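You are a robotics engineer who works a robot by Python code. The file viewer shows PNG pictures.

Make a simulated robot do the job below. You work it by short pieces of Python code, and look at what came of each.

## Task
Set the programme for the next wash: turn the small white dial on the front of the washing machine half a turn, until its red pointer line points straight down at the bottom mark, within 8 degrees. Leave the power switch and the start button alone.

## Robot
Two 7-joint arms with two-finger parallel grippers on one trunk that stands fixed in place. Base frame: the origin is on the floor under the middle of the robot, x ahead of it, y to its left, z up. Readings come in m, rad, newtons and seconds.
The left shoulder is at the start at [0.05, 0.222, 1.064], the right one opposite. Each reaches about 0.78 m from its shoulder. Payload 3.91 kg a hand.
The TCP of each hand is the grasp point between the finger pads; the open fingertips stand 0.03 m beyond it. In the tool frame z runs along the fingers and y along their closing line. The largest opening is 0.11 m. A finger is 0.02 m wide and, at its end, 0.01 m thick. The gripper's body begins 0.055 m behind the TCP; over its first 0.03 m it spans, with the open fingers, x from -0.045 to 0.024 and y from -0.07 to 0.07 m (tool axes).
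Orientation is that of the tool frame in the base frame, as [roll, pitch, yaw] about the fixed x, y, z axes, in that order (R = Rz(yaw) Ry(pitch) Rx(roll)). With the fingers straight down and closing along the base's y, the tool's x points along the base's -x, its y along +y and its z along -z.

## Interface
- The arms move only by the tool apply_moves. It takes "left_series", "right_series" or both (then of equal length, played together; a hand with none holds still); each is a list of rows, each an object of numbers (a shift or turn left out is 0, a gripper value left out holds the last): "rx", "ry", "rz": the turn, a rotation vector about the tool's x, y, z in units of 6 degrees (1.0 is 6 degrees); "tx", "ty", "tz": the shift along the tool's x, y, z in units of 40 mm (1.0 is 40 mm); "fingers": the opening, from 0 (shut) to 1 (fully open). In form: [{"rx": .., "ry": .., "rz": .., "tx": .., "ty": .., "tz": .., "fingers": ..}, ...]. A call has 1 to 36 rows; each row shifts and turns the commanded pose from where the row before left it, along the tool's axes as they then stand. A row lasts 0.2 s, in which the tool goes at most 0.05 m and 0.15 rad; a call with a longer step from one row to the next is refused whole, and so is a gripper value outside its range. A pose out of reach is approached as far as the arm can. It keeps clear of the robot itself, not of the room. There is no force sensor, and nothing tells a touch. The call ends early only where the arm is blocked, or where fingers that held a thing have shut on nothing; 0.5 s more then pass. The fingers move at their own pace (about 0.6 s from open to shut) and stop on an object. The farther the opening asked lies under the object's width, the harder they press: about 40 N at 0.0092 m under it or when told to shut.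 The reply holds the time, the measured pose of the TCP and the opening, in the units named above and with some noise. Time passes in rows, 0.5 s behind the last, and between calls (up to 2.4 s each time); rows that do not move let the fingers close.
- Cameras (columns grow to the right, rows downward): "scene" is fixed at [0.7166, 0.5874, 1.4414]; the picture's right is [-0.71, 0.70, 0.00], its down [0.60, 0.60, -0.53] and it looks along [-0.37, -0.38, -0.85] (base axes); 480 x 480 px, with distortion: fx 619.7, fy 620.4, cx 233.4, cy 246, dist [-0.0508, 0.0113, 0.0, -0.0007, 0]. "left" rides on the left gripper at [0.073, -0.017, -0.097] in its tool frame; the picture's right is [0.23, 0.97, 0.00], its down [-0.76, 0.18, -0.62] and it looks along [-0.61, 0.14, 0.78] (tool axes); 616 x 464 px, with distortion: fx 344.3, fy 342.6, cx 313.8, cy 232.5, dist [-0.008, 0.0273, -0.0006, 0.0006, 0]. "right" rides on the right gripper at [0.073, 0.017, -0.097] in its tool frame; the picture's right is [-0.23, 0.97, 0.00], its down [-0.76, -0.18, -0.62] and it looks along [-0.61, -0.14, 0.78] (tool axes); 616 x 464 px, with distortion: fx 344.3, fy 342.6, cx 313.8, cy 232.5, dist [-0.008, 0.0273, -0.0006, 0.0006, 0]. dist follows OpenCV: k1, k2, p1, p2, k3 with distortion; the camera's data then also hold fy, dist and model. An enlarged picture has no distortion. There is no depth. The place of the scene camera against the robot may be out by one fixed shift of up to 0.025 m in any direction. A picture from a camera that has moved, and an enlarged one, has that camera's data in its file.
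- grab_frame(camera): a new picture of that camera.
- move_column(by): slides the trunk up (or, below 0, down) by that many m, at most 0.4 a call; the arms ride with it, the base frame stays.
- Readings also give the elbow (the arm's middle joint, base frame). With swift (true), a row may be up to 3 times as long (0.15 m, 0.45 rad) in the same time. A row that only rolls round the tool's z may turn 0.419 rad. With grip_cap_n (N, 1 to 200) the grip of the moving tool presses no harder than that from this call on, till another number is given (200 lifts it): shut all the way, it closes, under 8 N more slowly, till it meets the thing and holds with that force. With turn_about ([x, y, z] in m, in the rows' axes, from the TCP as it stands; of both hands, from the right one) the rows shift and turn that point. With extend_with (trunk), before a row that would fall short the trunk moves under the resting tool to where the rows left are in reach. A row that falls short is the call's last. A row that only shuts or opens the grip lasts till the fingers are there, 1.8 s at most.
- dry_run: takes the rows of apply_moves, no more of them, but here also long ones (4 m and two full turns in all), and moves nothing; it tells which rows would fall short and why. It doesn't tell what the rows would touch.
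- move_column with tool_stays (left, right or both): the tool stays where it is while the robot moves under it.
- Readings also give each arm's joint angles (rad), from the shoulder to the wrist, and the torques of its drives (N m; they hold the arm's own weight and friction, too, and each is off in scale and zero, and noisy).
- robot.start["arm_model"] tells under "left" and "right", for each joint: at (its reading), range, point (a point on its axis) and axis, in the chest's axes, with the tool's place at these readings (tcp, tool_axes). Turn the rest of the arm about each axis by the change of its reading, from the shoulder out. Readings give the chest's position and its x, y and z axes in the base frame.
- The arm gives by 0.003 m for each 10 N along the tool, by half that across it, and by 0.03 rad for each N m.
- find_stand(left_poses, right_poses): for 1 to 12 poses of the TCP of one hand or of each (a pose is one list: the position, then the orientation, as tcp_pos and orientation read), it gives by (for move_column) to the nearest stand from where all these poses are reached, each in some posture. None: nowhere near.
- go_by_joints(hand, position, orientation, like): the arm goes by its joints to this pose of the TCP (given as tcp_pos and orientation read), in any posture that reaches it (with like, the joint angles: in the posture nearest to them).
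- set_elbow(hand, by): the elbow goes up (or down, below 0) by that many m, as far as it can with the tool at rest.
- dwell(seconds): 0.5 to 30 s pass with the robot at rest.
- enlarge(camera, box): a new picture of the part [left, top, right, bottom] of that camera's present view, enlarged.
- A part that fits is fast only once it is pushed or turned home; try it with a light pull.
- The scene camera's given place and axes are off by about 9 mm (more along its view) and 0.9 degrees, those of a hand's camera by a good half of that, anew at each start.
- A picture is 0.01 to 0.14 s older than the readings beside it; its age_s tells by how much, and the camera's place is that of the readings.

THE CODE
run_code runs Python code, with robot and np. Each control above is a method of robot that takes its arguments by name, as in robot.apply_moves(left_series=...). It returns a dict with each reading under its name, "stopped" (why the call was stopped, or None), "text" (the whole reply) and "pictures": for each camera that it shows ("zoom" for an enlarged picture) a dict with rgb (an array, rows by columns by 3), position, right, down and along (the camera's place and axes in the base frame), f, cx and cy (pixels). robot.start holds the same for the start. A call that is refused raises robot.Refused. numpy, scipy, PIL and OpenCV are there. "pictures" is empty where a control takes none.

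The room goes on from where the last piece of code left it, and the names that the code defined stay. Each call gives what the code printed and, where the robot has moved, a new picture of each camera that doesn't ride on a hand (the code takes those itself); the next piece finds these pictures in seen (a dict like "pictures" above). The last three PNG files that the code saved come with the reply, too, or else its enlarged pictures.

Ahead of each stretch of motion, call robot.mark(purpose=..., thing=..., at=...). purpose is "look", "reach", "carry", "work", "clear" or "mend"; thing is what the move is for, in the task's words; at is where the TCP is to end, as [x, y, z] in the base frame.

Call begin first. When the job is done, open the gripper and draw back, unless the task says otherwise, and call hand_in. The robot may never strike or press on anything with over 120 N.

Request:
begin()

```text
The code runs in /workdir/runs/start0.
clock: 0.0
left_tcp_pos: [0.3012, 0.3132, 0.9783]
left_orientation: [-3.14, 0.0, 3.141]
left_gripper_width: 0.1098
left_joint angles: [-0.305, 1.812, 0.621, 2.257, -1.197, 1.655, -2.33]
left_joint torques: [5.08, 6.94, 4.41, -2.15, 0.04, -0.04, -0.02]
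left_elbow: [0.0905, 0.5075, 1.1379]
right_tcp_pos: [0.396, 0.078, 0.9173]
right_orientation: [3.141, 0.0, -3.141]
right_gripper_width: 0.1099
right_joint angles: [1.541, 0.002, -1.393, 1.478, -1.618, 1.745, -1.67]
right_joint torques: [15.46, 1.15, 4.25, 0.55, 0.13, -0.08, 0.09]
right_elbow: [0.3464, -0.2029, 1.06]
trunk travel left (down, up): [-0.306, 0.176]
chest position: [0.0001, -0.0004, 1.0643]
chest axes: [[1.0, 0.0, 0.0], [0.0, 1.0, 0.0], [0.0, 0.0, 1.0]]
at 0 s; pictures: scene
```

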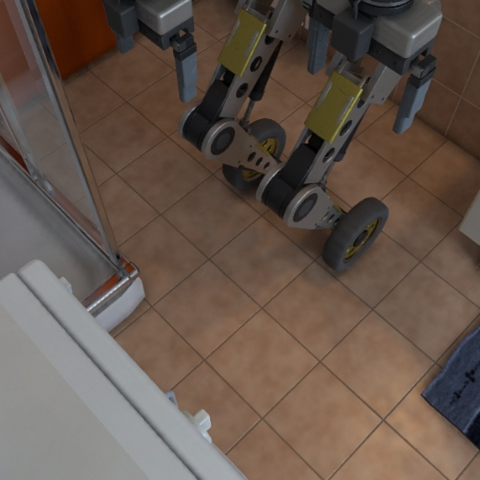

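```python
from PIL import Image
import json
print(robot.start.keys())
print(robot.start['text'])
print(robot.start['arm_model'])
def save(p,name,scale=1):
    im=Image.fromarray(p['rgb'])
    if scale!=1: im=im.resize((int(im.width*scale),int(im.height*scale)),Image.LANCZOS)
    im.save(name)
L=robot.grab_frame(camera='left'); Rr=robot.grab_frame(camera='right')
print(L.keys())
for k,r in (('left',L),('right',Rr)):
    p=r['pictures'][k]; save(p,k+'.png',1.5); print({a:b for a,b in p.items() if a!='rgb'})
z=robot.enlarge(camera='scene',box=[0,240,240,480]); save(z['pictures']['zoom'],'z.png')
print({a:b for a,b in z['pictures']['zoom'].items() if a!='rgb'})
```

```text
dict_keys(['stopped', 'text', 'clock', 'left_tcp_pos', 'left_orientation', 'left_gripper_width', 'left_joint angles', 'left_joint torques', 'left_elbow', 'right_tcp_pos', 'right_orientation', 'right_gripper_width', 'right_joint angles', 'right_joint torques', 'right_elbow', 'trunk travel left (down, up)', 'chest position', 'chest axes', 'pictures', 'arm_model'])
clock: 0.0
left_tcp_pos: [0.3012, 0.3132, 0.9783]
left_orientation: [-3.14, 0.0, 3.141]
left_gripper_width: 0.1098
left_joint angles: [-0.305, 1.812, 0.621, 2.257, -1.197, 1.655, -2.33]
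left_joint torques: [5.08, 6.94, 4.41, -2.15, 0.04, -0.04, -0.02]
left_elbow: [0.0905, 0.5075, 1.1379]
right_tcp_pos: [0.396, 0.078, 0.9173]
right_orientation: [3.141, 0.0, -3.141]
right_gripper_width: 0.1099
right_joint angles: [1.541, 0.002, -1.393, 1.478, -1.618, 1.745, -1.67]
right_joint torques: [15.46, 1.15, 4.25, 0.55, 0.13, -0.08, 0.09]
right_elbow: [0.3464, -0.2029, 1.06]
trunk travel left (down, up): [-0.306, 0.176]
chest position: [0.0001, -0.0004, 1.0643]
chest axes: [[1.0, 0.0, 0.0], [0.0, 1.0, 0.0], [0.0, 0.0, 1.0]]
{'left': {'at': [-0.30508, 1.8113, 0.62221, 2.25741, -1.1966, 1.65492, -2.32984], 'range': [[-1.15192, 2.96706], [-0.40143, 2.56563], [-2.56563, 2.56563], [0.03491, 2.51327], [-2.86234, 2.86234], [-2.00713, 2.00713], [-3.00197, 3.00197]], 'point': [[0.05, 0.1578, 0.0], [0.05, 0.2222, 0.0], [0.0564, 0.3089, 0.0203], [0.0902, 0.5085, 0.0735], [0.1665, 0.4551, 0.0886], [0.3007, 0.3135, 0.1052], [0.3007, 0.3135, 0.0502]], 'axis': [[0.0, -1.0, 0.0], [0.9538, 0.0, -0.3004], [-0.0716, -0.9712, -0.2272], [0.3188, 0.1936, -0.9278], [-0.6856, 0.723, -0.0847], [0.7257, 0.688, -0.0011], [0.0003, 0.0012, 1.0]], 'slides': [False, False, False, False, False, False, False], 'tcp': [0.3007, 0.3133, -0.0848], 'tool_axes': [[-1.0, 0.0003, 0.0003], [0.0003, 1.0, -0.0012], [-0.0003, -0.0012, -1.0]]}, 'right': {'at': [1.54025, 0.00192, -1.39207, 1.47899, -1.61809, 1.74585, -1.67063], 'range': [[-1.15192, 2.96706], [-0.40143, 2.56563], [-2.56563, 2.56563], [0.03491, 2.51327], [-2.86234, 2.86234], [-2.00713, 2.00713], [-3.00197, 3.00197]], 'point': [[0.05, -0.1578, 0.0], [0.05, -0.2222, 0.0], [0.1392, -0.2224, -0.0027], [0.3476, -0.2032, -0.0055], [0.3766, -0.1147, 0.0096], [0.396, 0.0772, 0.0437], [0.396, 0.0772, -0.0113]], 'axis': [[0.0, -1.0, 0.0], [-0.0305, 0.0, -0.9995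], [0.9995, -0.002, -0.0305], [0.0297, -0.1777, 0.9836], [0.099, 0.9798, 0.1741], [-0.9949, 0.1005, 0.0001], [-0.0001, 0.0, -1.0]], 'slides': [False, False, False, False, False, False, False], 'tcp': [0.396, 0.0772, -0.1463], 'tool_axes': [[-1.0, 0.0007, 0.0001], [0.0007, 1.0, 0.0], [-0.0001, 0.0, -1.0]]}}
dict_keys(['stopped', 'text', 'taken', 'pictures'])
{'position': array([0.2287, 0.294 , 1.0757]), 'right': array([-0.2271,  0.9739, -0.0019]), 'down': array([0.7632, 0.1792, 0.6208]), 'along': array([ 0.6049,  0.1395, -0.784 ]), 'f': 344.3, 'cx': 313.8, 'cy': 232.5, 'fy': 342.6, 'dist': array([-0.008 ,  0.0273, -0.0006,  0.0006,  0.    ]), 'model': 'radial', 'age_s': 0.113}
{'position': array([0.324 , 0.0948, 1.0155]), 'right': array([ 0.227 ,  0.9739, -0.001 ]), 'down': array([ 0.7618, -0.1768,  0.6232]), 'along': array([ 0.6067, -0.1423, -0.782 ]), 'f': 344.3, 'cx': 313.8, 'cy': 232.5, 'fy': 342.6, 'dist': array([-0.008 ,  0.0273, -0.0006,  0.0006,  0.    ]), 'model': 'radial', 'age_s': 0.094}
{'position': array([0.7166, 0.5874, 1.4414]), 'right': array([-0.7109,  0.7033,  0.    ]), 'down': array([ 0.5974,  0.6038, -0.5277]), 'along': array([-0.3711, -0.3751, -0.8494]), 'f': 1223.1, 'cx': 466.6, 'cy': 12.1, 'age_s': 0.116}
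at 0 s; pictures: left.png, right.png, z.png
```

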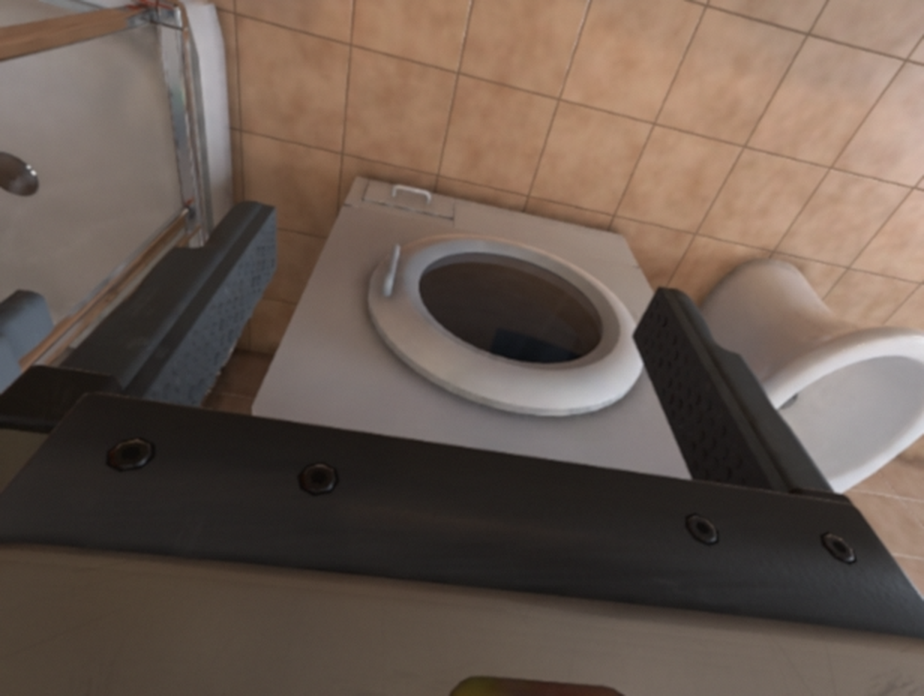

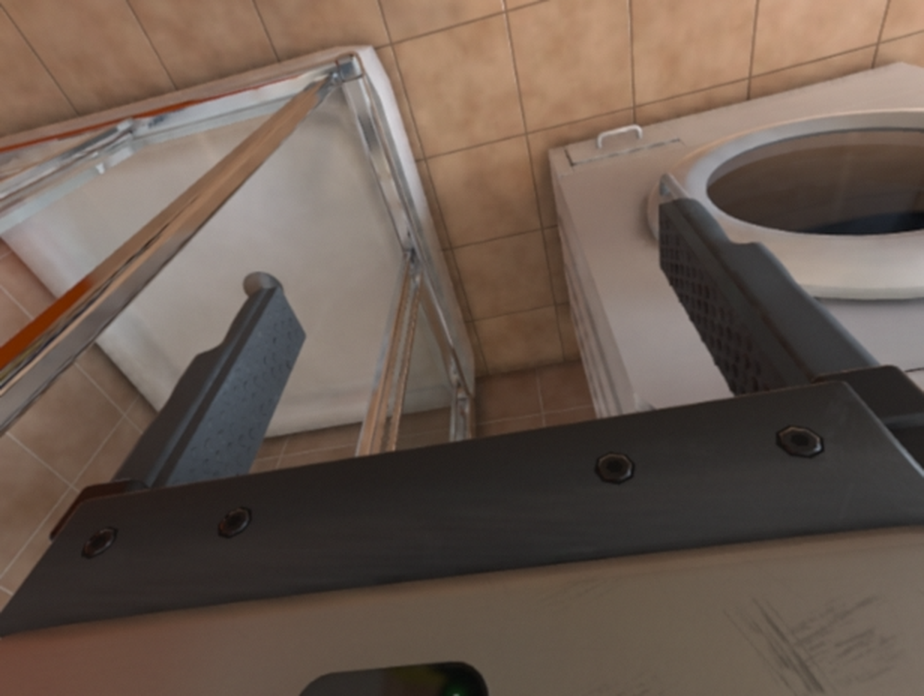

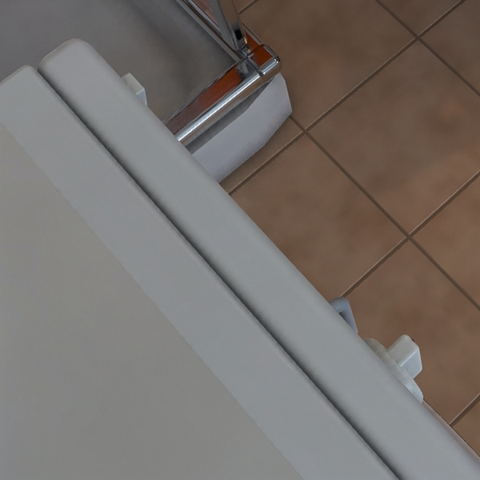

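```python
z=robot.enlarge(camera='scene',box=[150,375,240,465]); save(z['pictures']['zoom'],'z.png',2)
Z1=z['pictures']['zoom']
print({a:b for a,b in z['pictures']['zoom'].items() if a!='rgb'})
z=robot.enlarge(camera='scene',box=[10,245,100,335]); save(z['pictures']['zoom'],'z2.png',2)
Z2=z['pictures']['zoom']
S0=robot.grab_frame(camera='scene')['pictures']['scene']; save(S0,'s.png',2)
L0=L['pictures']['left']; R0=Rr['pictures']['right']
```

```text
{'position': array([0.7166, 0.5874, 1.4414]), 'right': array([-0.7109,  0.7033,  0.    ]), 'down': array([ 0.5974,  0.6038, -0.5277]), 'along': array([-0.3711, -0.3751, -0.8494]), 'f': 3264.8, 'cx': 443.3, 'cy': -680.6, 'age_s': 0.116}
at 0 s; pictures: z.png, z2.png, s.png
```

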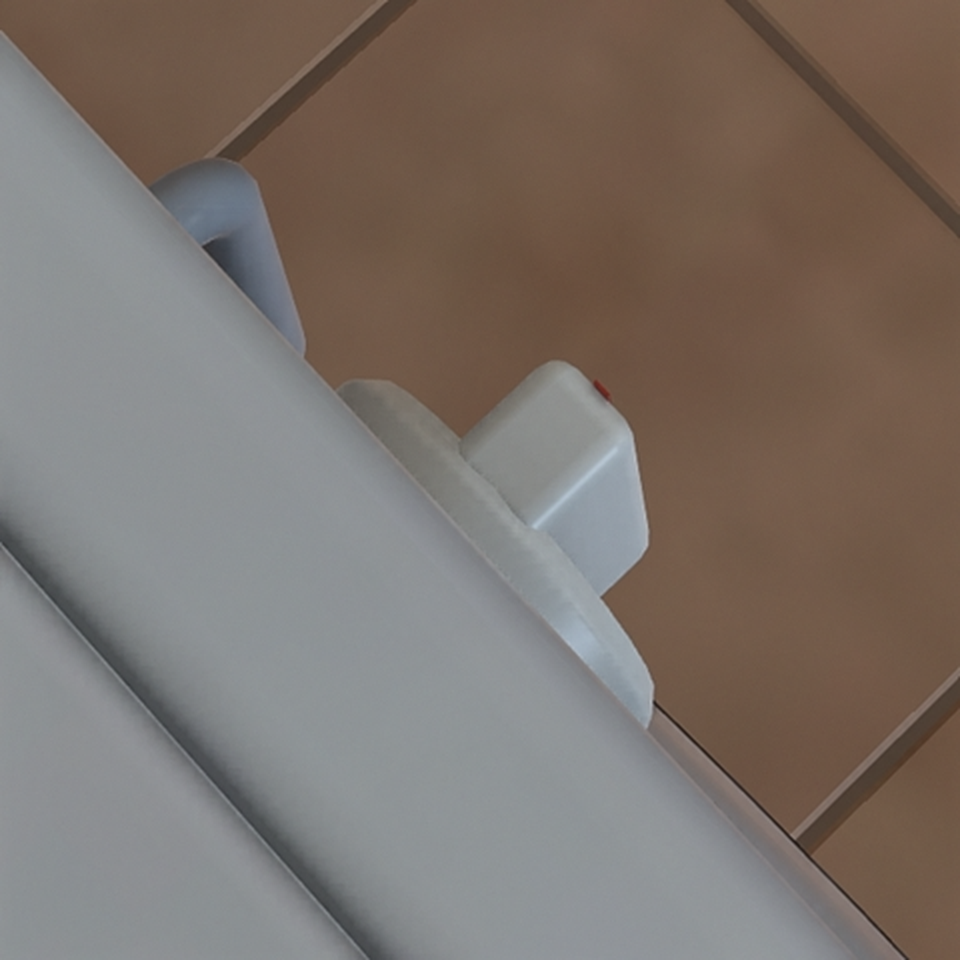

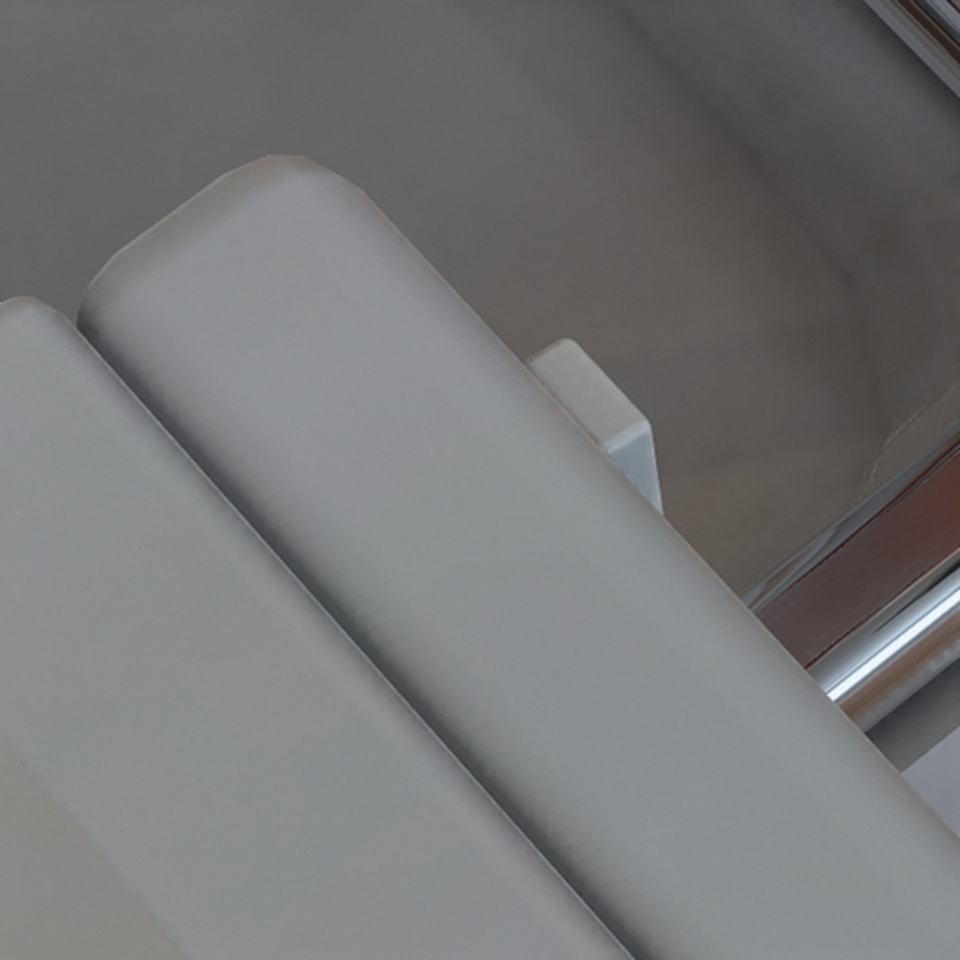

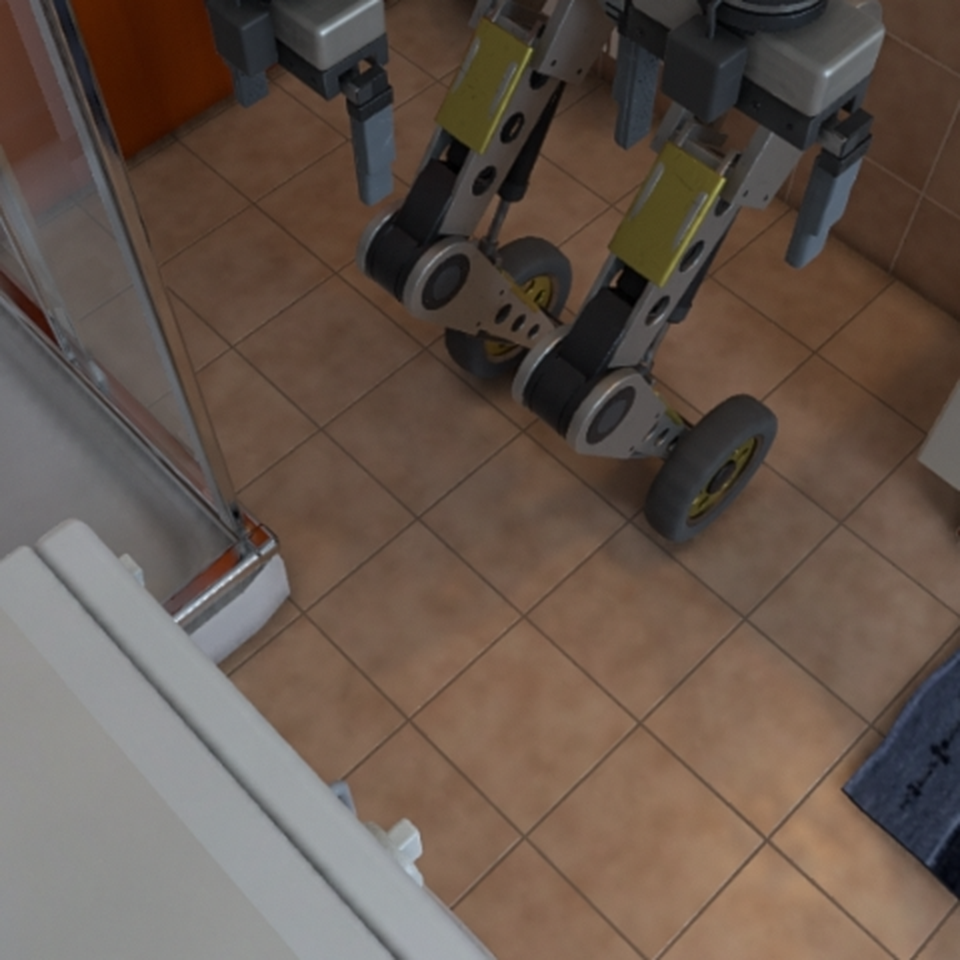

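```python
import cv2
from scipy.spatial.transform import Rotation as Rot
np.set_printoptions(precision=4,suppress=True)
def ray(p,u,v):
    f=p['f']; fy=p.get('fy',f)
    K=np.array([[f,0,p['cx']],[0,fy,p['cy']],[0,0,1]])
    d=np.array(p.get('dist',np.zeros(5)),float)
    x,y=cv2.undistortPoints(np.array([[[u,v]]],float),K,d)[0,0]
    r=x*np.array(p['right'])+y*np.array(p['down'])+np.array(p['along'])
    return np.array(p['position']),r/np.linalg.norm(r)
def hit(p,u,v,ax,val):
    o,r=ray(p,u,v); return o+r*(val-o[ax])/r[ax]
def proj(p,X):
    d=np.array(X)-p['position']; c=np.array([d@p['right'],d@p['down'],d@p['along']])
    f=p['f']; fy=p.get('fy',f)
    K=np.array([[f,0,p['cx']],[0,fy,p['cy']],[0,0,1]])
    return cv2.projectPoints(c[None],np.zeros(3),np.zeros(3),K,np.array(p.get('dist',np.zeros(5)),float))[0][0,0]
def tri(obs):
    A=np.zeros((3,3));b=np.zeros(3)
    for o,r in obs:
        M=np.eye(3)-np.outer(r,r);A+=M;b+=M@o
    X=np.linalg.solve(A,b)
    return X,[np.linalg.norm(np.cross(X-o,r)) for o,r in obs]
print('L corners',hit(L0,358/1.5,177/1.5,2,0),hit(L0,623/1.5,235/1.5,2,0))
print('R corners',hit(R0,549/1.5,149/1.5,2,0),hit(R0,900/1.5,62/1.5,2,0))
print(tri([ray(L0,358/1.5,177/1.5),ray(R0,549/1.5,149/1.5)]))
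print(tri([ray(L0,623/1.5,235/1.5),ray(R0,900/1.5,62/1.5)]))
print(tri([ray(L0,395/1.5,187/1.5),ray(R0,600/1.5,135/1.5)]))
for zz in (0.8,0.85,0.9,0.95,1.0):
    print(zz,'fin top',hit(Z1,300,195,2,zz),'edge',hit(Z1,0,17,2,zz),hit(Z1,425,475,2,zz),hit(Z2,185,97,2,zz),'sw',hit(Z2,305,190,2,zz))
print('shower',tri([ray(L0,162/1.5,13/1.5),ray(R0,345/1.5,68/1.5),ray(S0,262/2,540/2)]))
```

```text
L corners [0.6622 0.1495 0.    ] [0.6594 0.7455 0.    ]
R corners [0.6661 0.1681 0.    ] [0.663  0.7709 0.    ]
(array([0.6354, 0.1611, 0.078 ]), [np.float64(0.004449943089321294), np.float64(0.004449943089321429)])
(array([0.6298, 0.7115, 0.0857]), [np.float64(0.00454287930303743), np.float64(0.004542879303037425)])
(array([0.6081, 0.2385, 0.1516]), [np.float64(0.003661401026042764), np.float64(0.0036614010260429763)])
0.8 fin top [0.6003 0.4294 0.8   ] edge [0.6187 0.3597 0.8   ] [0.6202 0.4851 0.8   ] [0.6149 0.1614 0.8   ] sw [0.61   0.2002 0.8   ]
0.85 fin top [0.6094 0.4418 0.85  ] edge [0.6263 0.3774 0.85  ] [0.6278 0.493  0.85  ] [0.6228 0.1946 0.85  ] sw [0.6183 0.2304 0.85  ]
0.9 fin top [0.6184 0.4541 0.9   ] edge [0.6339 0.3952 0.9   ] [0.6353 0.501  0.9   ] [0.6307 0.2278 0.9   ] sw [0.6266 0.2606 0.9   ]
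0.95 fin top [0.6275 0.4664 0.95  ] edge [0.6416 0.4129 0.95  ] [0.6428 0.509  0.95  ] [0.6387 0.261  0.95  ] sw [0.6349 0.2908 0.95  ]
1.0 fin top [0.6366 0.4787 1.    ] edge [0.6492 0.4307 1.    ] [0.6503 0.517  1.    ] [0.6466 0.2943 1.    ] sw [0.6432 0.3209 1.    ]
shower (array([ 0.4052, -0.0894,  0.2318]), [np.float64(0.010001516588838175), np.float64(0.018574675663953596), np.float64(0.025531879108435598)])
at 0 s; pictures: none, as the robot has not moved
```

```python
AM=robot.start['arm_model']['left']
def fk(q,chest=np.array([0,0,1.0643])):
    T=np.eye(4); pts=[]
    for i in range(7):
        a=np.array(AM['axis'][i]);a/=np.linalg.norm(a);p=np.array(AM['point'][i])
        pts.append((T@np.r_[p,1])[:3]+chest)
        R=Rot.from_rotvec(a*(q[i]-AM['at'][i])).as_matrix()
        M=np.eye(4);M[:3,:3]=R;M[:3,3]=p-R@p;T=T@M
    return (T@np.r_[AM['tcp'],1])[:3]+chest, T[:3,:3]@np.array(AM['tool_axes']).T, np.array(pts)
def pose(r): return np.array(r['left_tcp_pos']),Rot.from_euler('xyz',r['left_orientation']).as_matrix()
def rows_from(poses,p0,R0,fing=None):
    rows=[];p,R=p0,R0
    for i,(pn,Rn) in enumerate(poses):
        t=R.T@(pn-p)/0.04; w=np.degrees(Rot.from_matrix(R.T@Rn).as_rotvec())/6
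        row=dict(tx=t[0],ty=t[1],tz=t[2],rx=w[0],ry=w[1],rz=w[2]); row={k:float(v) for k,v in row.items()}
        if fing is not None: row['fingers']=float(fing[i])
        rows.append(row);p,R=pn,Rn
    return rows
def line(p0,R0,p1,R1,n,ease=True):
    w=Rot.from_matrix(R0.T@R1).as_rotvec()
    v=np.ones(n)
    if ease and n>=4: v[0]=v[-1]=0.5
    s=np.cumsum(v)/v.sum()
    return [(p0+(p1-p0)*a,R0@Rot.from_rotvec(w*a).as_matrix()) for a in s]
p0,Rs=pose(robot.start)
Rf=np.array([[0,0,-1],[0,1,0],[1,0,0]],float).T
print(Rf,Rot.from_matrix(Rf).as_euler('xyz'))
from scipy.optimize import least_squares
rng=np.array(AM['range'])
def ik(p,R,q0,w=0.01):
    def f(q):
        pp,RR,_=fk(q); return np.r_[pp-p,0.3*Rot.from_matrix(R.T@RR).as_rotvec(),w*(q-q0)]
    s=least_squares(f,np.clip(q0,rng[:,0]+1e-4,rng[:,1]-1e-4),bounds=(rng[:,0],rng[:,1])); return s.x,np.linalg.norm(s.fun[:6])
pa=np.array([0.47,0.42,0.80]); pg=np.array([0.59,0.43,0.78])
path=line(p0,Rs,pa,Rf,12)+line(pa,Rf,pg,Rf,4)
q=np.array(robot.start['left_joint angles'])
for P,Q in path:
    q,e=ik(P,Q,q); print(q,round(e,4),fk(q)[2][3])
for sg in (1,-1):
    rows=rows_from(path,p0,Rs)+[dict(rz=sg*3.0)]*10
    print(sg,robot.dry_run(left_series=rows)['text'])
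```

```text
[[ 0.  0.  1.]
 [ 0.  1.  0.]
 [-1.  0.  0.]] [-0.      1.5708  0.    ]
[-0.301   1.7554  0.6084  2.283  -1.2892  1.6281 -2.3339] 0.0001 [0.0852 0.5127 1.1223]
[-0.3021  1.6267  0.5935  2.3318 -1.4816  1.5917 -2.3505] 0.0002 [0.0741 0.5187 1.0859]
[-0.3292  1.483   0.5914  2.3736 -1.6862  1.552  -2.3904] 0.0002 [0.0609 0.5197 1.0447]
[-0.3823  1.3394  0.595   2.4021 -1.8908  1.4807 -2.4537] 0.0002 [0.044  0.5145 1.0049]
[-0.4447  1.2066  0.5853  2.4109 -2.0844  1.3598 -2.5263] 0.0002 [0.0239 0.5042 0.9707]
[-0.4956  1.0864  0.5501  2.3942 -2.2607  1.194  -2.5949] 0.0002 [0.0035 0.4904 0.9424]
[-0.5195  0.9746  0.491   2.3482 -2.4156  0.9988 -2.6574] 0.0002 [-0.0138  0.4738  0.9172]
[-0.5133  0.8682  0.4211  2.2714 -2.5411  0.7864 -2.7199] 0.0002 [-0.0255  0.4546  0.8932]
[-0.4834  0.7734  0.3523  2.1644 -2.6296  0.5598 -2.784 ] 0.0002 [-0.0301  0.435   0.8713]
[-0.435   0.702   0.2847  2.0282 -2.6835  0.319  -2.8415] 0.0002 [-0.0269  0.4187  0.8534]
[-0.3664  0.657   0.2114  1.8631 -2.7174  0.0663 -2.88  ] 0.0003 [-0.0153  0.4073  0.8396]
[-0.3225  0.6416  0.1709  1.7685 -2.7313 -0.0642 -2.8906] 0.0001 [-0.0063  0.403   0.8338]
[-0.2381  0.6515  0.1192  1.6983 -2.7328 -0.0667 -2.8893] 0.0001 [0.0138 0.4046 0.831 ]
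[-0.0661  0.6658  0.0074  1.5441 -2.7362 -0.0853 -2.8806] 0.0002 [0.0545 0.4061 0.8295]
[ 0.1141  0.6712 -0.1197  1.3653 -2.7427 -0.1255 -2.859 ] 0.0003 [0.0964 0.4054 0.8335]
[ 0.2096  0.6695 -0.1913  1.263  -2.7475 -0.1552 -2.8414] 0.0002 [0.1182 0.4039 0.8378]
1 left hand would fall short: row 18, 19, 20, 21, 22, 23, 24, 25, 26 (row 18: joint 5, 7 at its end (1 is at the shoulder); short by 0.002 m and 0.332 rad; another posture of the arm reaches the last pose; with extend_with the robot looks for a place from which the rows are in reach)
-1 every row is in reach
at 0 s; pictures: scene
```

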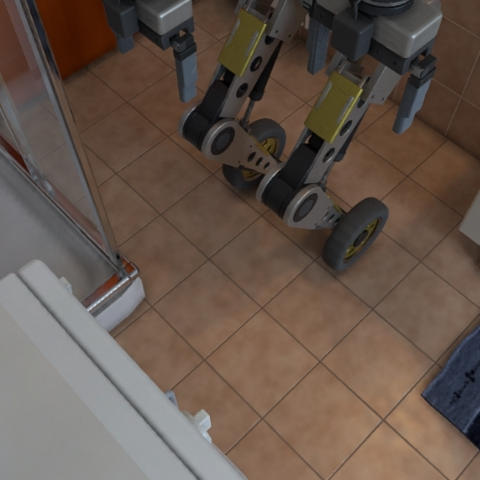

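```python
import warnings; warnings.filterwarnings('ignore')
Rz=lambda a:Rot.from_rotvec([0,0,a]).as_matrix()
Ry=lambda a:Rot.from_rotvec([0,a,0]).as_matrix()
Rt=Rf@Rz(-np.pi)
pa=np.array([0.485,0.43,0.79])
n=26
v=np.ones(n);v[0]=v[-1]=0.4;v[1]=v[-2]=0.8;s=np.cumsum(v)/v.sum()
pathA=[(p0+(pa-p0)*a, Rs@Rot.from_rotvec(Rot.from_matrix(Rs.T@Rf).as_rotvec()*a).as_matrix()@Rz(-np.pi*a)) for a in s]
rowsA=rows_from(pathA,p0,Rs,fing=1-0.6*s)
print(max(np.linalg.norm([r['rx'],r['ry'],r['rz']]) for r in rowsA)*np.radians(6))
q=np.array(robot.start['left_joint angles'])
pg=np.array([0.585,0.43,0.78])
full=pathA+line(pa,Rt,pg,Rt,2)
for P,Q in full:
    q,e=ik(P,Q,q); print(q,round(e,4),fk(q)[2][3])
for sg in (1,-1):
    rows=rows_from(full,p0,Rs)+[dict(rz=sg*4.0)]*8
    print(sg,robot.dry_run(left_series=rows)['text'])
```

```text
0.14390245177943925
[-0.3029  1.793   0.6121  2.2659 -1.2317  1.6405 -2.2814] 0.0 [0.0885 0.51   1.1327]
[-0.2957  1.7526  0.5985  2.2825 -1.298   1.6225 -2.1831] 0.0001 [0.0847 0.5129 1.1215]
[-0.2911  1.6973  0.585   2.3028 -1.3845  1.603  -2.0619] 0.0001 [0.0799 0.5161 1.1059]
[-0.2916  1.6372  0.5751  2.3221 -1.4747  1.5858 -1.944 ] 0.0001 [0.0749 0.5185 1.0887]
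[-0.2977  1.5733  0.5687  2.3399 -1.5676  1.5688 -1.8308] 0.0001 [0.0695 0.5198 1.0703]
[-0.3089  1.5071  0.5647  2.3555 -1.6621  1.5494 -1.723 ] 0.0001 [0.0636 0.5199 1.0513]
[-0.3238  1.4397  0.5612  2.3685 -1.757   1.5252 -1.6206] 0.0001 [0.057  0.5187 1.032 ]
[-0.3402  1.3718  0.556   2.3782 -1.8513  1.4945 -1.5231] 0.0001 [0.0498 0.516  1.0129]
[-0.3556  1.3033  0.5473  2.384  -1.9441  1.4568 -1.4301] 0.0001 [0.0421 0.512  0.994 ]
[-0.3677  1.2331  0.534   2.3853 -2.0347  1.4128 -1.3415] 0.0001 [0.0341 0.5064 0.975 ]
[-0.3748  1.1601  0.5166  2.3816 -2.122   1.3635 -1.258 ] 0.0001 [0.026  0.499  0.9557]
[-0.3765  1.0827  0.4966  2.3725 -2.2046  1.3101 -1.181 ] 0.0001 [0.0181 0.4895 0.9358]
[-0.373   1.0006  0.4765  2.3575 -2.2803  1.2526 -1.1118] 0.0001 [0.0108 0.4777 0.9154]
[-0.3654  0.9141  0.4589  2.3365 -2.3465  1.1909 -1.0514] 0.0001 [0.0043 0.4633 0.8947]
[-0.3547  0.8252  0.4454  2.3093 -2.4002  1.1242 -0.9999] 0.0001 [-0.001   0.4467  0.8746]
[-0.3414  0.7362  0.4369  2.2758 -2.4386  1.0522 -0.9569] 0.0001 [-0.0049  0.4283  0.8557]
[-0.3262  0.6502  0.4333  2.236  -2.4593  0.975  -0.922 ] 0.0001 [-0.0071  0.409   0.8389]
[-0.3092  0.5704  0.4336  2.1899 -2.46    0.8934 -0.8949] 0.0001 [-0.0076  0.39    0.8245]
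[-0.2912  0.5001  0.4363  2.1376 -2.4388  0.808  -0.8753] 0.0001 [-0.0065  0.3723  0.8128]
[-0.2729  0.4423  0.4388  2.0791 -2.3934  0.7194 -0.8638] 0.0001 [-0.0041  0.3572  0.8039]
[-0.2555  0.4004  0.4382  2.0146 -2.3207  0.6275 -0.8623] 0.0001 [-0.0009  0.346   0.7977]
[-0.2402  0.3776  0.4299  1.944  -2.2143  0.531  -0.8751] 0.0002 [0.0026 0.3397 0.7942]
[-0.2275  0.3764  0.4095  1.8673 -2.0588  0.4292 -0.9166] 0.0003 [0.0061 0.339  0.7933]
[-0.2038  0.3682  0.394   1.7848 -1.8169  0.3565 -1.0503] 0.0007 [0.0124 0.3365 0.7913]
[-0.1518  0.3012  0.4333  1.7126 -1.6032  0.3927 -1.2342] 0.0007 [0.0253 0.3185 0.783 ]
[-0.1214  0.2647  0.4604  1.673  -1.514   0.426  -1.3135] 0.0003 [0.0333 0.3086 0.7793]
[ 0.0481  0.275   0.4046  1.4987 -1.5232  0.4176 -1.3682] 0.0002 [0.082  0.3106 0.7812]
[ 0.2328  0.2626  0.3809  1.287  -1.4941  0.4317 -1.491 ] 0.0004 [0.1339 0.3066 0.7908]
1 every row is in reach
-1 every row is in reach
at 0 s; pictures: scene
```

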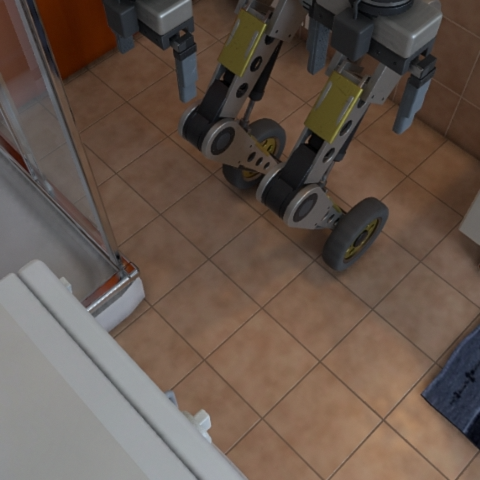

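```python
robot.mark(purpose='reach',thing='small white dial',at=[float(x) for x in pa])
rA=robot.apply_moves(left_series=rowsA)
print(rA['text'])
LA=robot.grab_frame(camera='left')['pictures']['left']; save(LA,'left.png',1.5)
print({a:b for a,b in LA.items() if a!='rgb'})
print(proj(LA,[0.6,0.43,0.78]))
```

```text
clock: 5.7
left_tcp_pos: [0.4856, 0.4305, 0.7903]
left_orientation: [-2.788, -1.57, -0.353]
left_gripper_width: 0.0441
left_joint angles: [-0.161, 0.347, 0.386, 1.674, -1.401, 0.328, -1.346]
left_joint torques: [4.54, 6.06, 1.89, 6.19, 0.26, -0.33, 0.01]
left_elbow: [0.0275, 0.3317, 0.7874]
right_tcp_pos: [0.396, 0.0779, 0.9173]
right_orientation: [3.141, 0.0, -3.141]
right_gripper_width: 0.1099
right_joint angles: [1.539, 0.002, -1.393, 1.478, -1.618, 1.745, -1.67]
right_joint torques: [16.29, 1.03, 3.81, 0.86, 0.07, -0.09, 0.02]
right_elbow: [0.3464, -0.2029, 1.06]
left joints allow a turn about the tool's z of: [1.571, -6.283]
trunk travel left (down, up): [-0.306, 0.176]
chest position: [0.0001, -0.0004, 1.0647]
chest axes: [[1.0, 0.0, 0.0], [0.0, 1.0, 0.0001], [0.0, -0.0001, 1.0]]
{'position': array([0.3874, 0.4467, 0.862 ]), 'right': array([ 0.0041, -0.9737,  0.2277]), 'down': array([-0.621 , -0.181 , -0.7626]), 'along': array([ 0.7838, -0.1383, -0.6054]), 'f': 344.3, 'cx': 313.8, 'cy': 232.5, 'fy': 342.6, 'dist': array([-0.008 ,  0.0273, -0.0006,  0.0006,  0.    ]), 'model': 'radial', 'age_s': 0.104}
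[311.3955 128.3182]
at 6 s; pictures: scene, left.png
```

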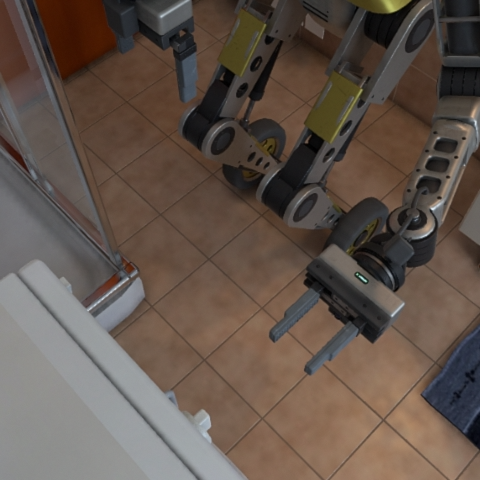

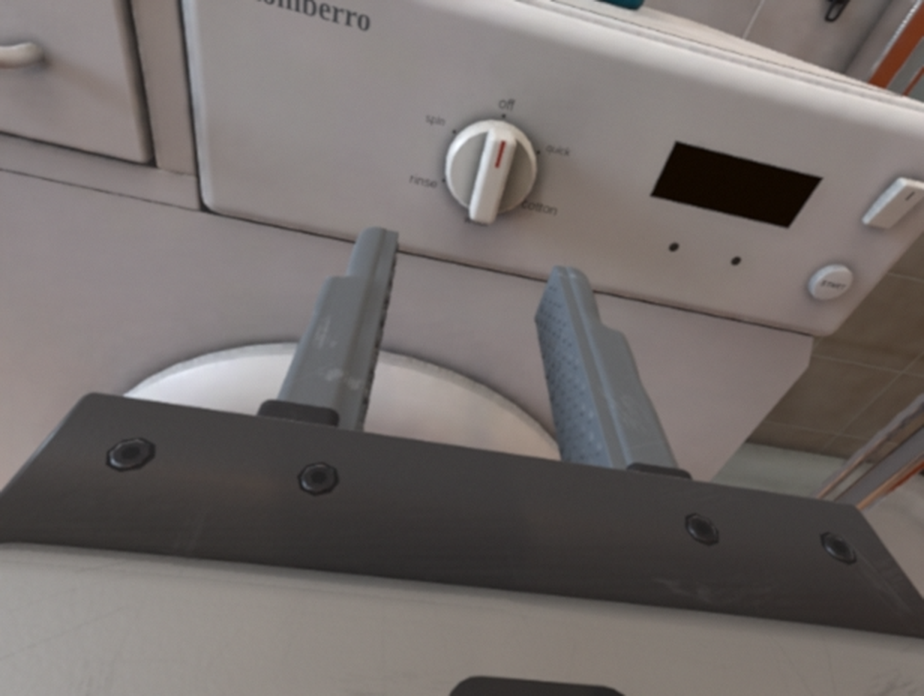

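```python
SA=seen['scene']
ZA=robot.enlarge(camera='left',box=[266,54,392,174])['pictures']['zoom']; save(ZA,'za.png',2); print(ZA['rgb'].shape,{a:b for a,b in ZA.items() if a!='rgb'})
ZS=robot.enlarge(camera='scene',box=[175,290,345,460])['pictures']['zoom']; save(ZS,'zs.png',2); print(ZS['rgb'].shape)
ZF=robot.enlarge(camera='left',box=[200,130,440,310])['pictures']['zoom']; save(ZF,'zf.png',2); print(ZF['rgb'].shape)
```

```text
(462, 616, 3) {'position': array([0.3874, 0.4467, 0.862 ]), 'right': array([ 0.0041, -0.9737,  0.2277]), 'down': array([-0.621 , -0.181 , -0.7626]), 'along': array([ 0.7838, -0.1383, -0.6054]), 'f': 1320.5, 'cx': 249.8, 'cy': 687.1, 'age_s': 0.104}
(480, 480, 3)
(462, 616, 3)
at 6 s; pictures: za.png, zs.png, zf.png
```

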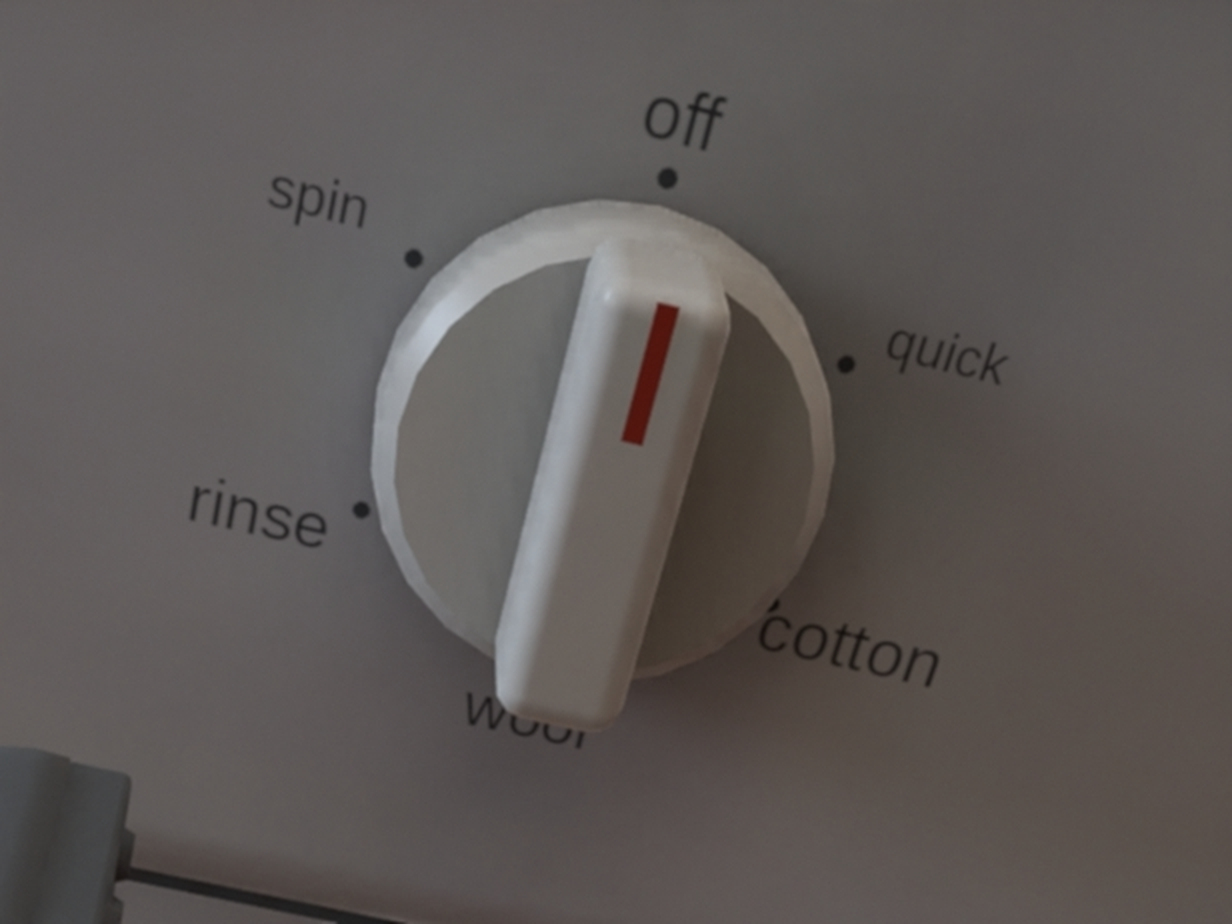

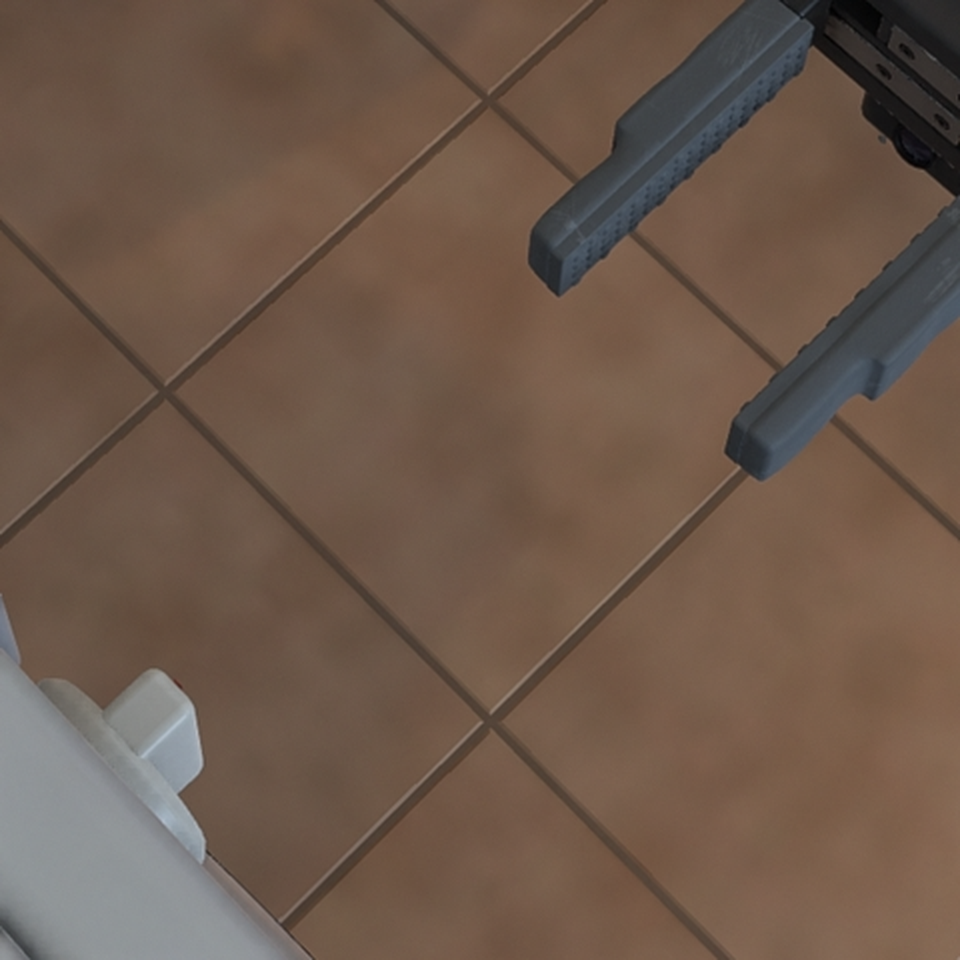

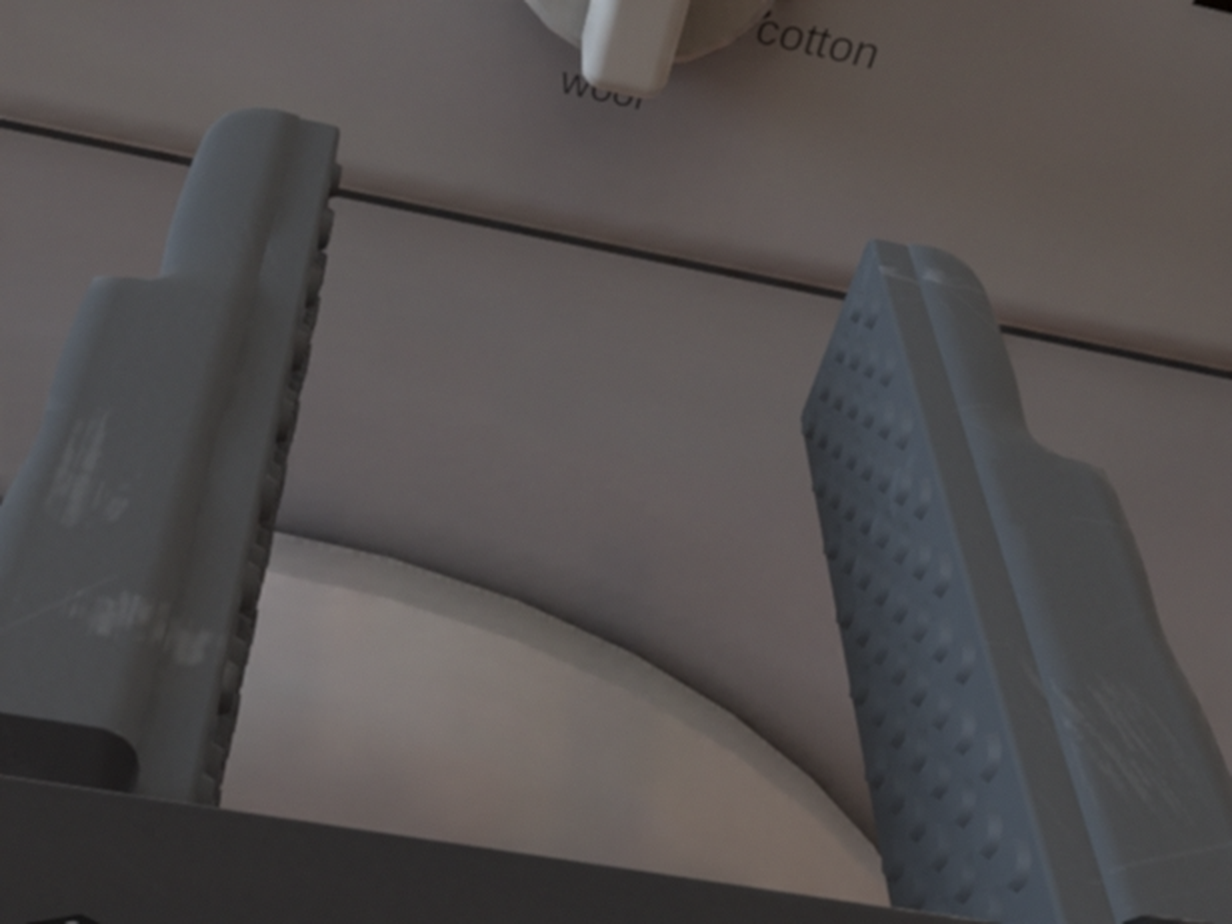

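```python
pA,RA=pose(rA)
for sy in (-1,1):
  for sx in (1,-1):
    X=pA+RA@np.array([sx*0.008,sy*0.0225,0.03]); print(sy,sx,X,proj(ZF,X)*2,proj(ZS,X)*2)
for sy in (-1,1):
    X=p0+Rs@np.array([0.008,sy*0.0555,0.03]); print(proj(L0,X)*1.5, proj(S0,X)*2)
print(tri([ray(ZA,668/2,305/2),ray(Z1,601/2,390/2)]))
print('tipL',tri([ray(ZF,339/2,127/2),ray(ZS,733/2,420/2)]))
print('tipR',tri([ray(ZF,871/2,240/2),ray(ZS,561/2,260/2)]))
dots={'off':(667.5,178),'quick':(846,364.5),'spin':(413.5,258.5),'rinse':(361,510),'cotton':(771,604)}
for k,(u,v) in dots.items(): print(k,hit(ZA,u/2-.25,v/2-.25,0,0.62))
print(hit(ZA,668/2,305/2,0,0.597),hit(ZA,632/2,443/2,0,0.597))
print(robot.dry_run(left_series=[dict(tz=1)]*2+[dict(rz=2.0)]*16)['text'])
print(robot.dry_run(left_series=[dict(tz=1)]*2+[dict(rz=-2.0)]*16)['text'])
```

```text
-1 1 [0.5156 0.453  0.7983] [328.6106 116.4596] [579.1116 467.9421]
-1 -1 [0.5156 0.453  0.7823] [302.0191 288.2974] [574.2061 496.5245]
1 1 [0.5156 0.408  0.7983] [872.6902 233.1597] [413.2918 313.5266]
1 -1 [0.5156 0.408  0.7823] [813.0144 390.6985] [411.7164 344.4126]
[278.5964 209.1029] [588.6276 153.1395]
[672.2701 291.8916] [742.5518 257.8817]
(array([0.6003, 0.4253, 0.8029]), [np.float64(0.004820338271586299), np.float64(0.00482033827158621)])
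tipL (array([0.4912, 0.4601, 0.808 ]), [np.float64(0.009119135680323524), np.float64(0.009119135680323642)])
tipR (array([0.4896, 0.4197, 0.8098]), [np.float64(0.003967119320757586), np.float64(0.003967119320757295)])
off [0.62   0.4209 0.8084]
quick [0.62   0.402  0.7974]
spin [0.62   0.4401 0.7974]
rinse [0.62   0.4402 0.7753]
cotton [0.62   0.402  0.7754]
[0.597  0.421  0.8049] [0.597  0.4209 0.7941]
left hand would fall short: row 11, 12, 13, 14, 15, 16, 17, 18 (row 11: joint 7 at its end (1 is at the shoulder); short by 0.001 m and 0.209 rad; another posture of the arm reaches the last pose; with extend_with the robot looks for a place from which the rows are in reach)
every row is in reach
at 6 s; pictures: scene
```

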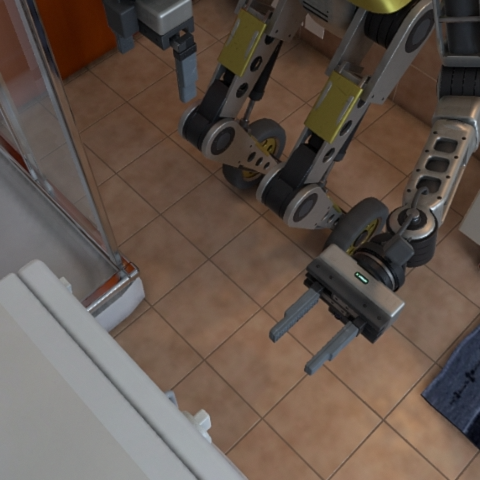

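```python
def adj(p,x):
    q=dict(p); R=Rot.from_rotvec(x[3:6]).as_matrix()
    q['position']=np.array(p['position'])+x[:3]
    for k in('right','down','along'): q[k]=R@np.array(p[k])
    return q
pR=np.array(rA['right_tcp_pos']);RR=Rot.from_euler('xyz',rA['right_orientation']).as_matrix()
obs=[(ZS,pA+RA@np.array([0.008,-0.0222,0.03]),(733/2,420/2),1),(ZS,pA+RA@np.array([0.008,0.0222,0.03]),(561/2,260/2),1),
(ZS,pA+RA@np.array([-0.008,-0.0222,0.03]),(725/2,452/2),1),(ZS,pA+RA@np.array([-0.008,0.0222,0.03]),(559/2,296/2),1),
(S0,p0+Rs@np.array([-0.008,-0.059,0.03]),(622/2,145/2),2),(S0,p0+Rs@np.array([-0.008,0.059,0.03]),(793/2,265/2),2),
(S0,pR+RR@np.array([-0.008,-0.059,0.03]),(242/2,103/2),2),(S0,pR+RR@np.array([-0.008,0.059,0.03]),(367/2,202/2),2)]
def f(x): return np.r_[np.concatenate([(proj(adj(p,x),X)-uv)/s for p,X,uv,s in obs]),x[:3]/0.015,x[3:]/0.012]
sol=least_squares(f,np.zeros(6),x_scale=0.01);xs=sol.x;print(xs,sol.fun)
X,e=tri([ray(ZA,668/2,305/2),ray(adj(Z1,xs),603/2,388/2)]);print(X,e)
Z1c=adj(Z1,xs);Z2c=adj(Z2,xs)
print('fin base',hit(Z1c,460/2,450/2,2,X[2]+0.002),hit(Z1c,532/2,526/2,2,X[2]+0.002))
print('fin front',hit(Z1c,565/2,362/2,2,X[2]),hit(Z1c,632/2,430/2,2,X[2]))
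print('edge',hit(Z1c,0,17,2,0.845),hit(Z1c,425,475,2,0.845),hit(Z2c,185,97,2,0.845))
# panel yaw from the seam under the panel in the hand camera
print(hit(ZF,0,122/2,2,0.735),hit(ZF,1231/2,374/2,2,0.735),hit(LA,210/1.5,211/1.5,2,0.735),hit(LA,810/1.5,335/1.5,2,0.735))
```

```text
[ 0.0242 -0.0134 -0.0114 -0.0004  0.0019  0.0123] [-0.9265 -0.5326  1.5968  2.292  -0.966  -1.5571  0.2851  0.411   0.4833
 -0.5016 -0.4111 -1.9233  0.4916  0.2578 -0.5125 -0.9532  1.6154 -0.8909
 -0.7568 -0.0307  0.1612  1.0214]
[0.6264 0.4169 0.797 ] [np.float64(0.00043814841761910333), np.float64(0.00043814841761916865)]
fin base [0.6408 0.4118 0.799 ] [0.6408 0.4221 0.799 ]
fin front [0.6273 0.412  0.797 ] [0.6271 0.4215 0.797 ]
edge [0.6529 0.3649 0.845 ] [0.6529 0.4794 0.845 ] [0.6516 0.1839 0.845 ]
[0.6195 0.5037 0.735 ] [0.6211 0.3127 0.735 ] [0.6207 0.5456 0.735 ] [0.6212 0.222  0.735 ]
at 6 s; pictures: none, as the robot has not moved
```

```python
D=np.array([hit(ZA,u/2-.25,v/2-.25,0,0.65) for k,(u,v) in dots.items() if k!='off']);c=D.mean(0);print(c)
pb=np.array([0.585,0.4175,0.777])
cmdp,cmdR=pA.copy(),RA.copy()
pathB=line(cmdp,cmdR,pb,Rt,5)
robot.mark(purpose='reach',thing='small white dial',at=[float(x) for x in pb])
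rB=robot.apply_moves(left_series=rows_from(pathB,cmdp,cmdR,fing=np.linspace(0.37,0.27,5)))
print(rB['text'])
pB,RB=pose(rB);print(RB)
LB=robot.grab_frame(camera='left')['pictures']['left']; save(LB,'left.png',1.5)
ZB=robot.enlarge(camera='left',box=[200,55,440,235])['pictures']['zoom']; save(ZB,'zb.png',2)
ZSB=robot.enlarge(camera='scene',box=[170,370,260,460])['pictures']['zoom']; save(ZSB,'zs.png',2)
```

```text
[0.65   0.4177 0.7766]
clock: 7.2
left_tcp_pos: [0.5832, 0.4162, 0.7773]
left_orientation: [0.214, -1.565, 2.93]
left_gripper_width: 0.0301
left_joint angles: [0.195, 0.295, 0.29, 1.311, -1.384, 0.344, -1.532]
left_joint torques: [8.49, 5.49, 1.17, 6.48, 0.28, -0.11, 0.0]
left_elbow: [0.1234, 0.3163, 0.7902]
right_tcp_pos: [0.396, 0.0779, 0.9174]
right_orientation: [3.141, 0.0, -3.141]
right_gripper_width: 0.1099
right_joint angles: [1.539, 0.002, -1.393, 1.48, -1.618, 1.745, -1.67]
right_joint torques: [16.26, 1.48, 4.07, 0.5, 0.12, -0.11, 0.12]
right_elbow: [0.3464, -0.2029, 1.06]
left joints allow a turn about the tool's z of: [1.396, -6.283]
trunk travel left (down, up): [-0.306, 0.176]
chest position: [0.0001, -0.0004, 1.0647]
chest axes: [[1.0, 0.0, 0.0], [0.0, 1.0, 0.0], [0.0, 0.0, 1.0]]
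[[-0.0057  0.0024  1.    ]
 [ 0.0012 -1.      0.0024]
 [ 1.      0.0012  0.0057]]
at 7 s; pictures: scene, left.png, zb.png, zs.png
```

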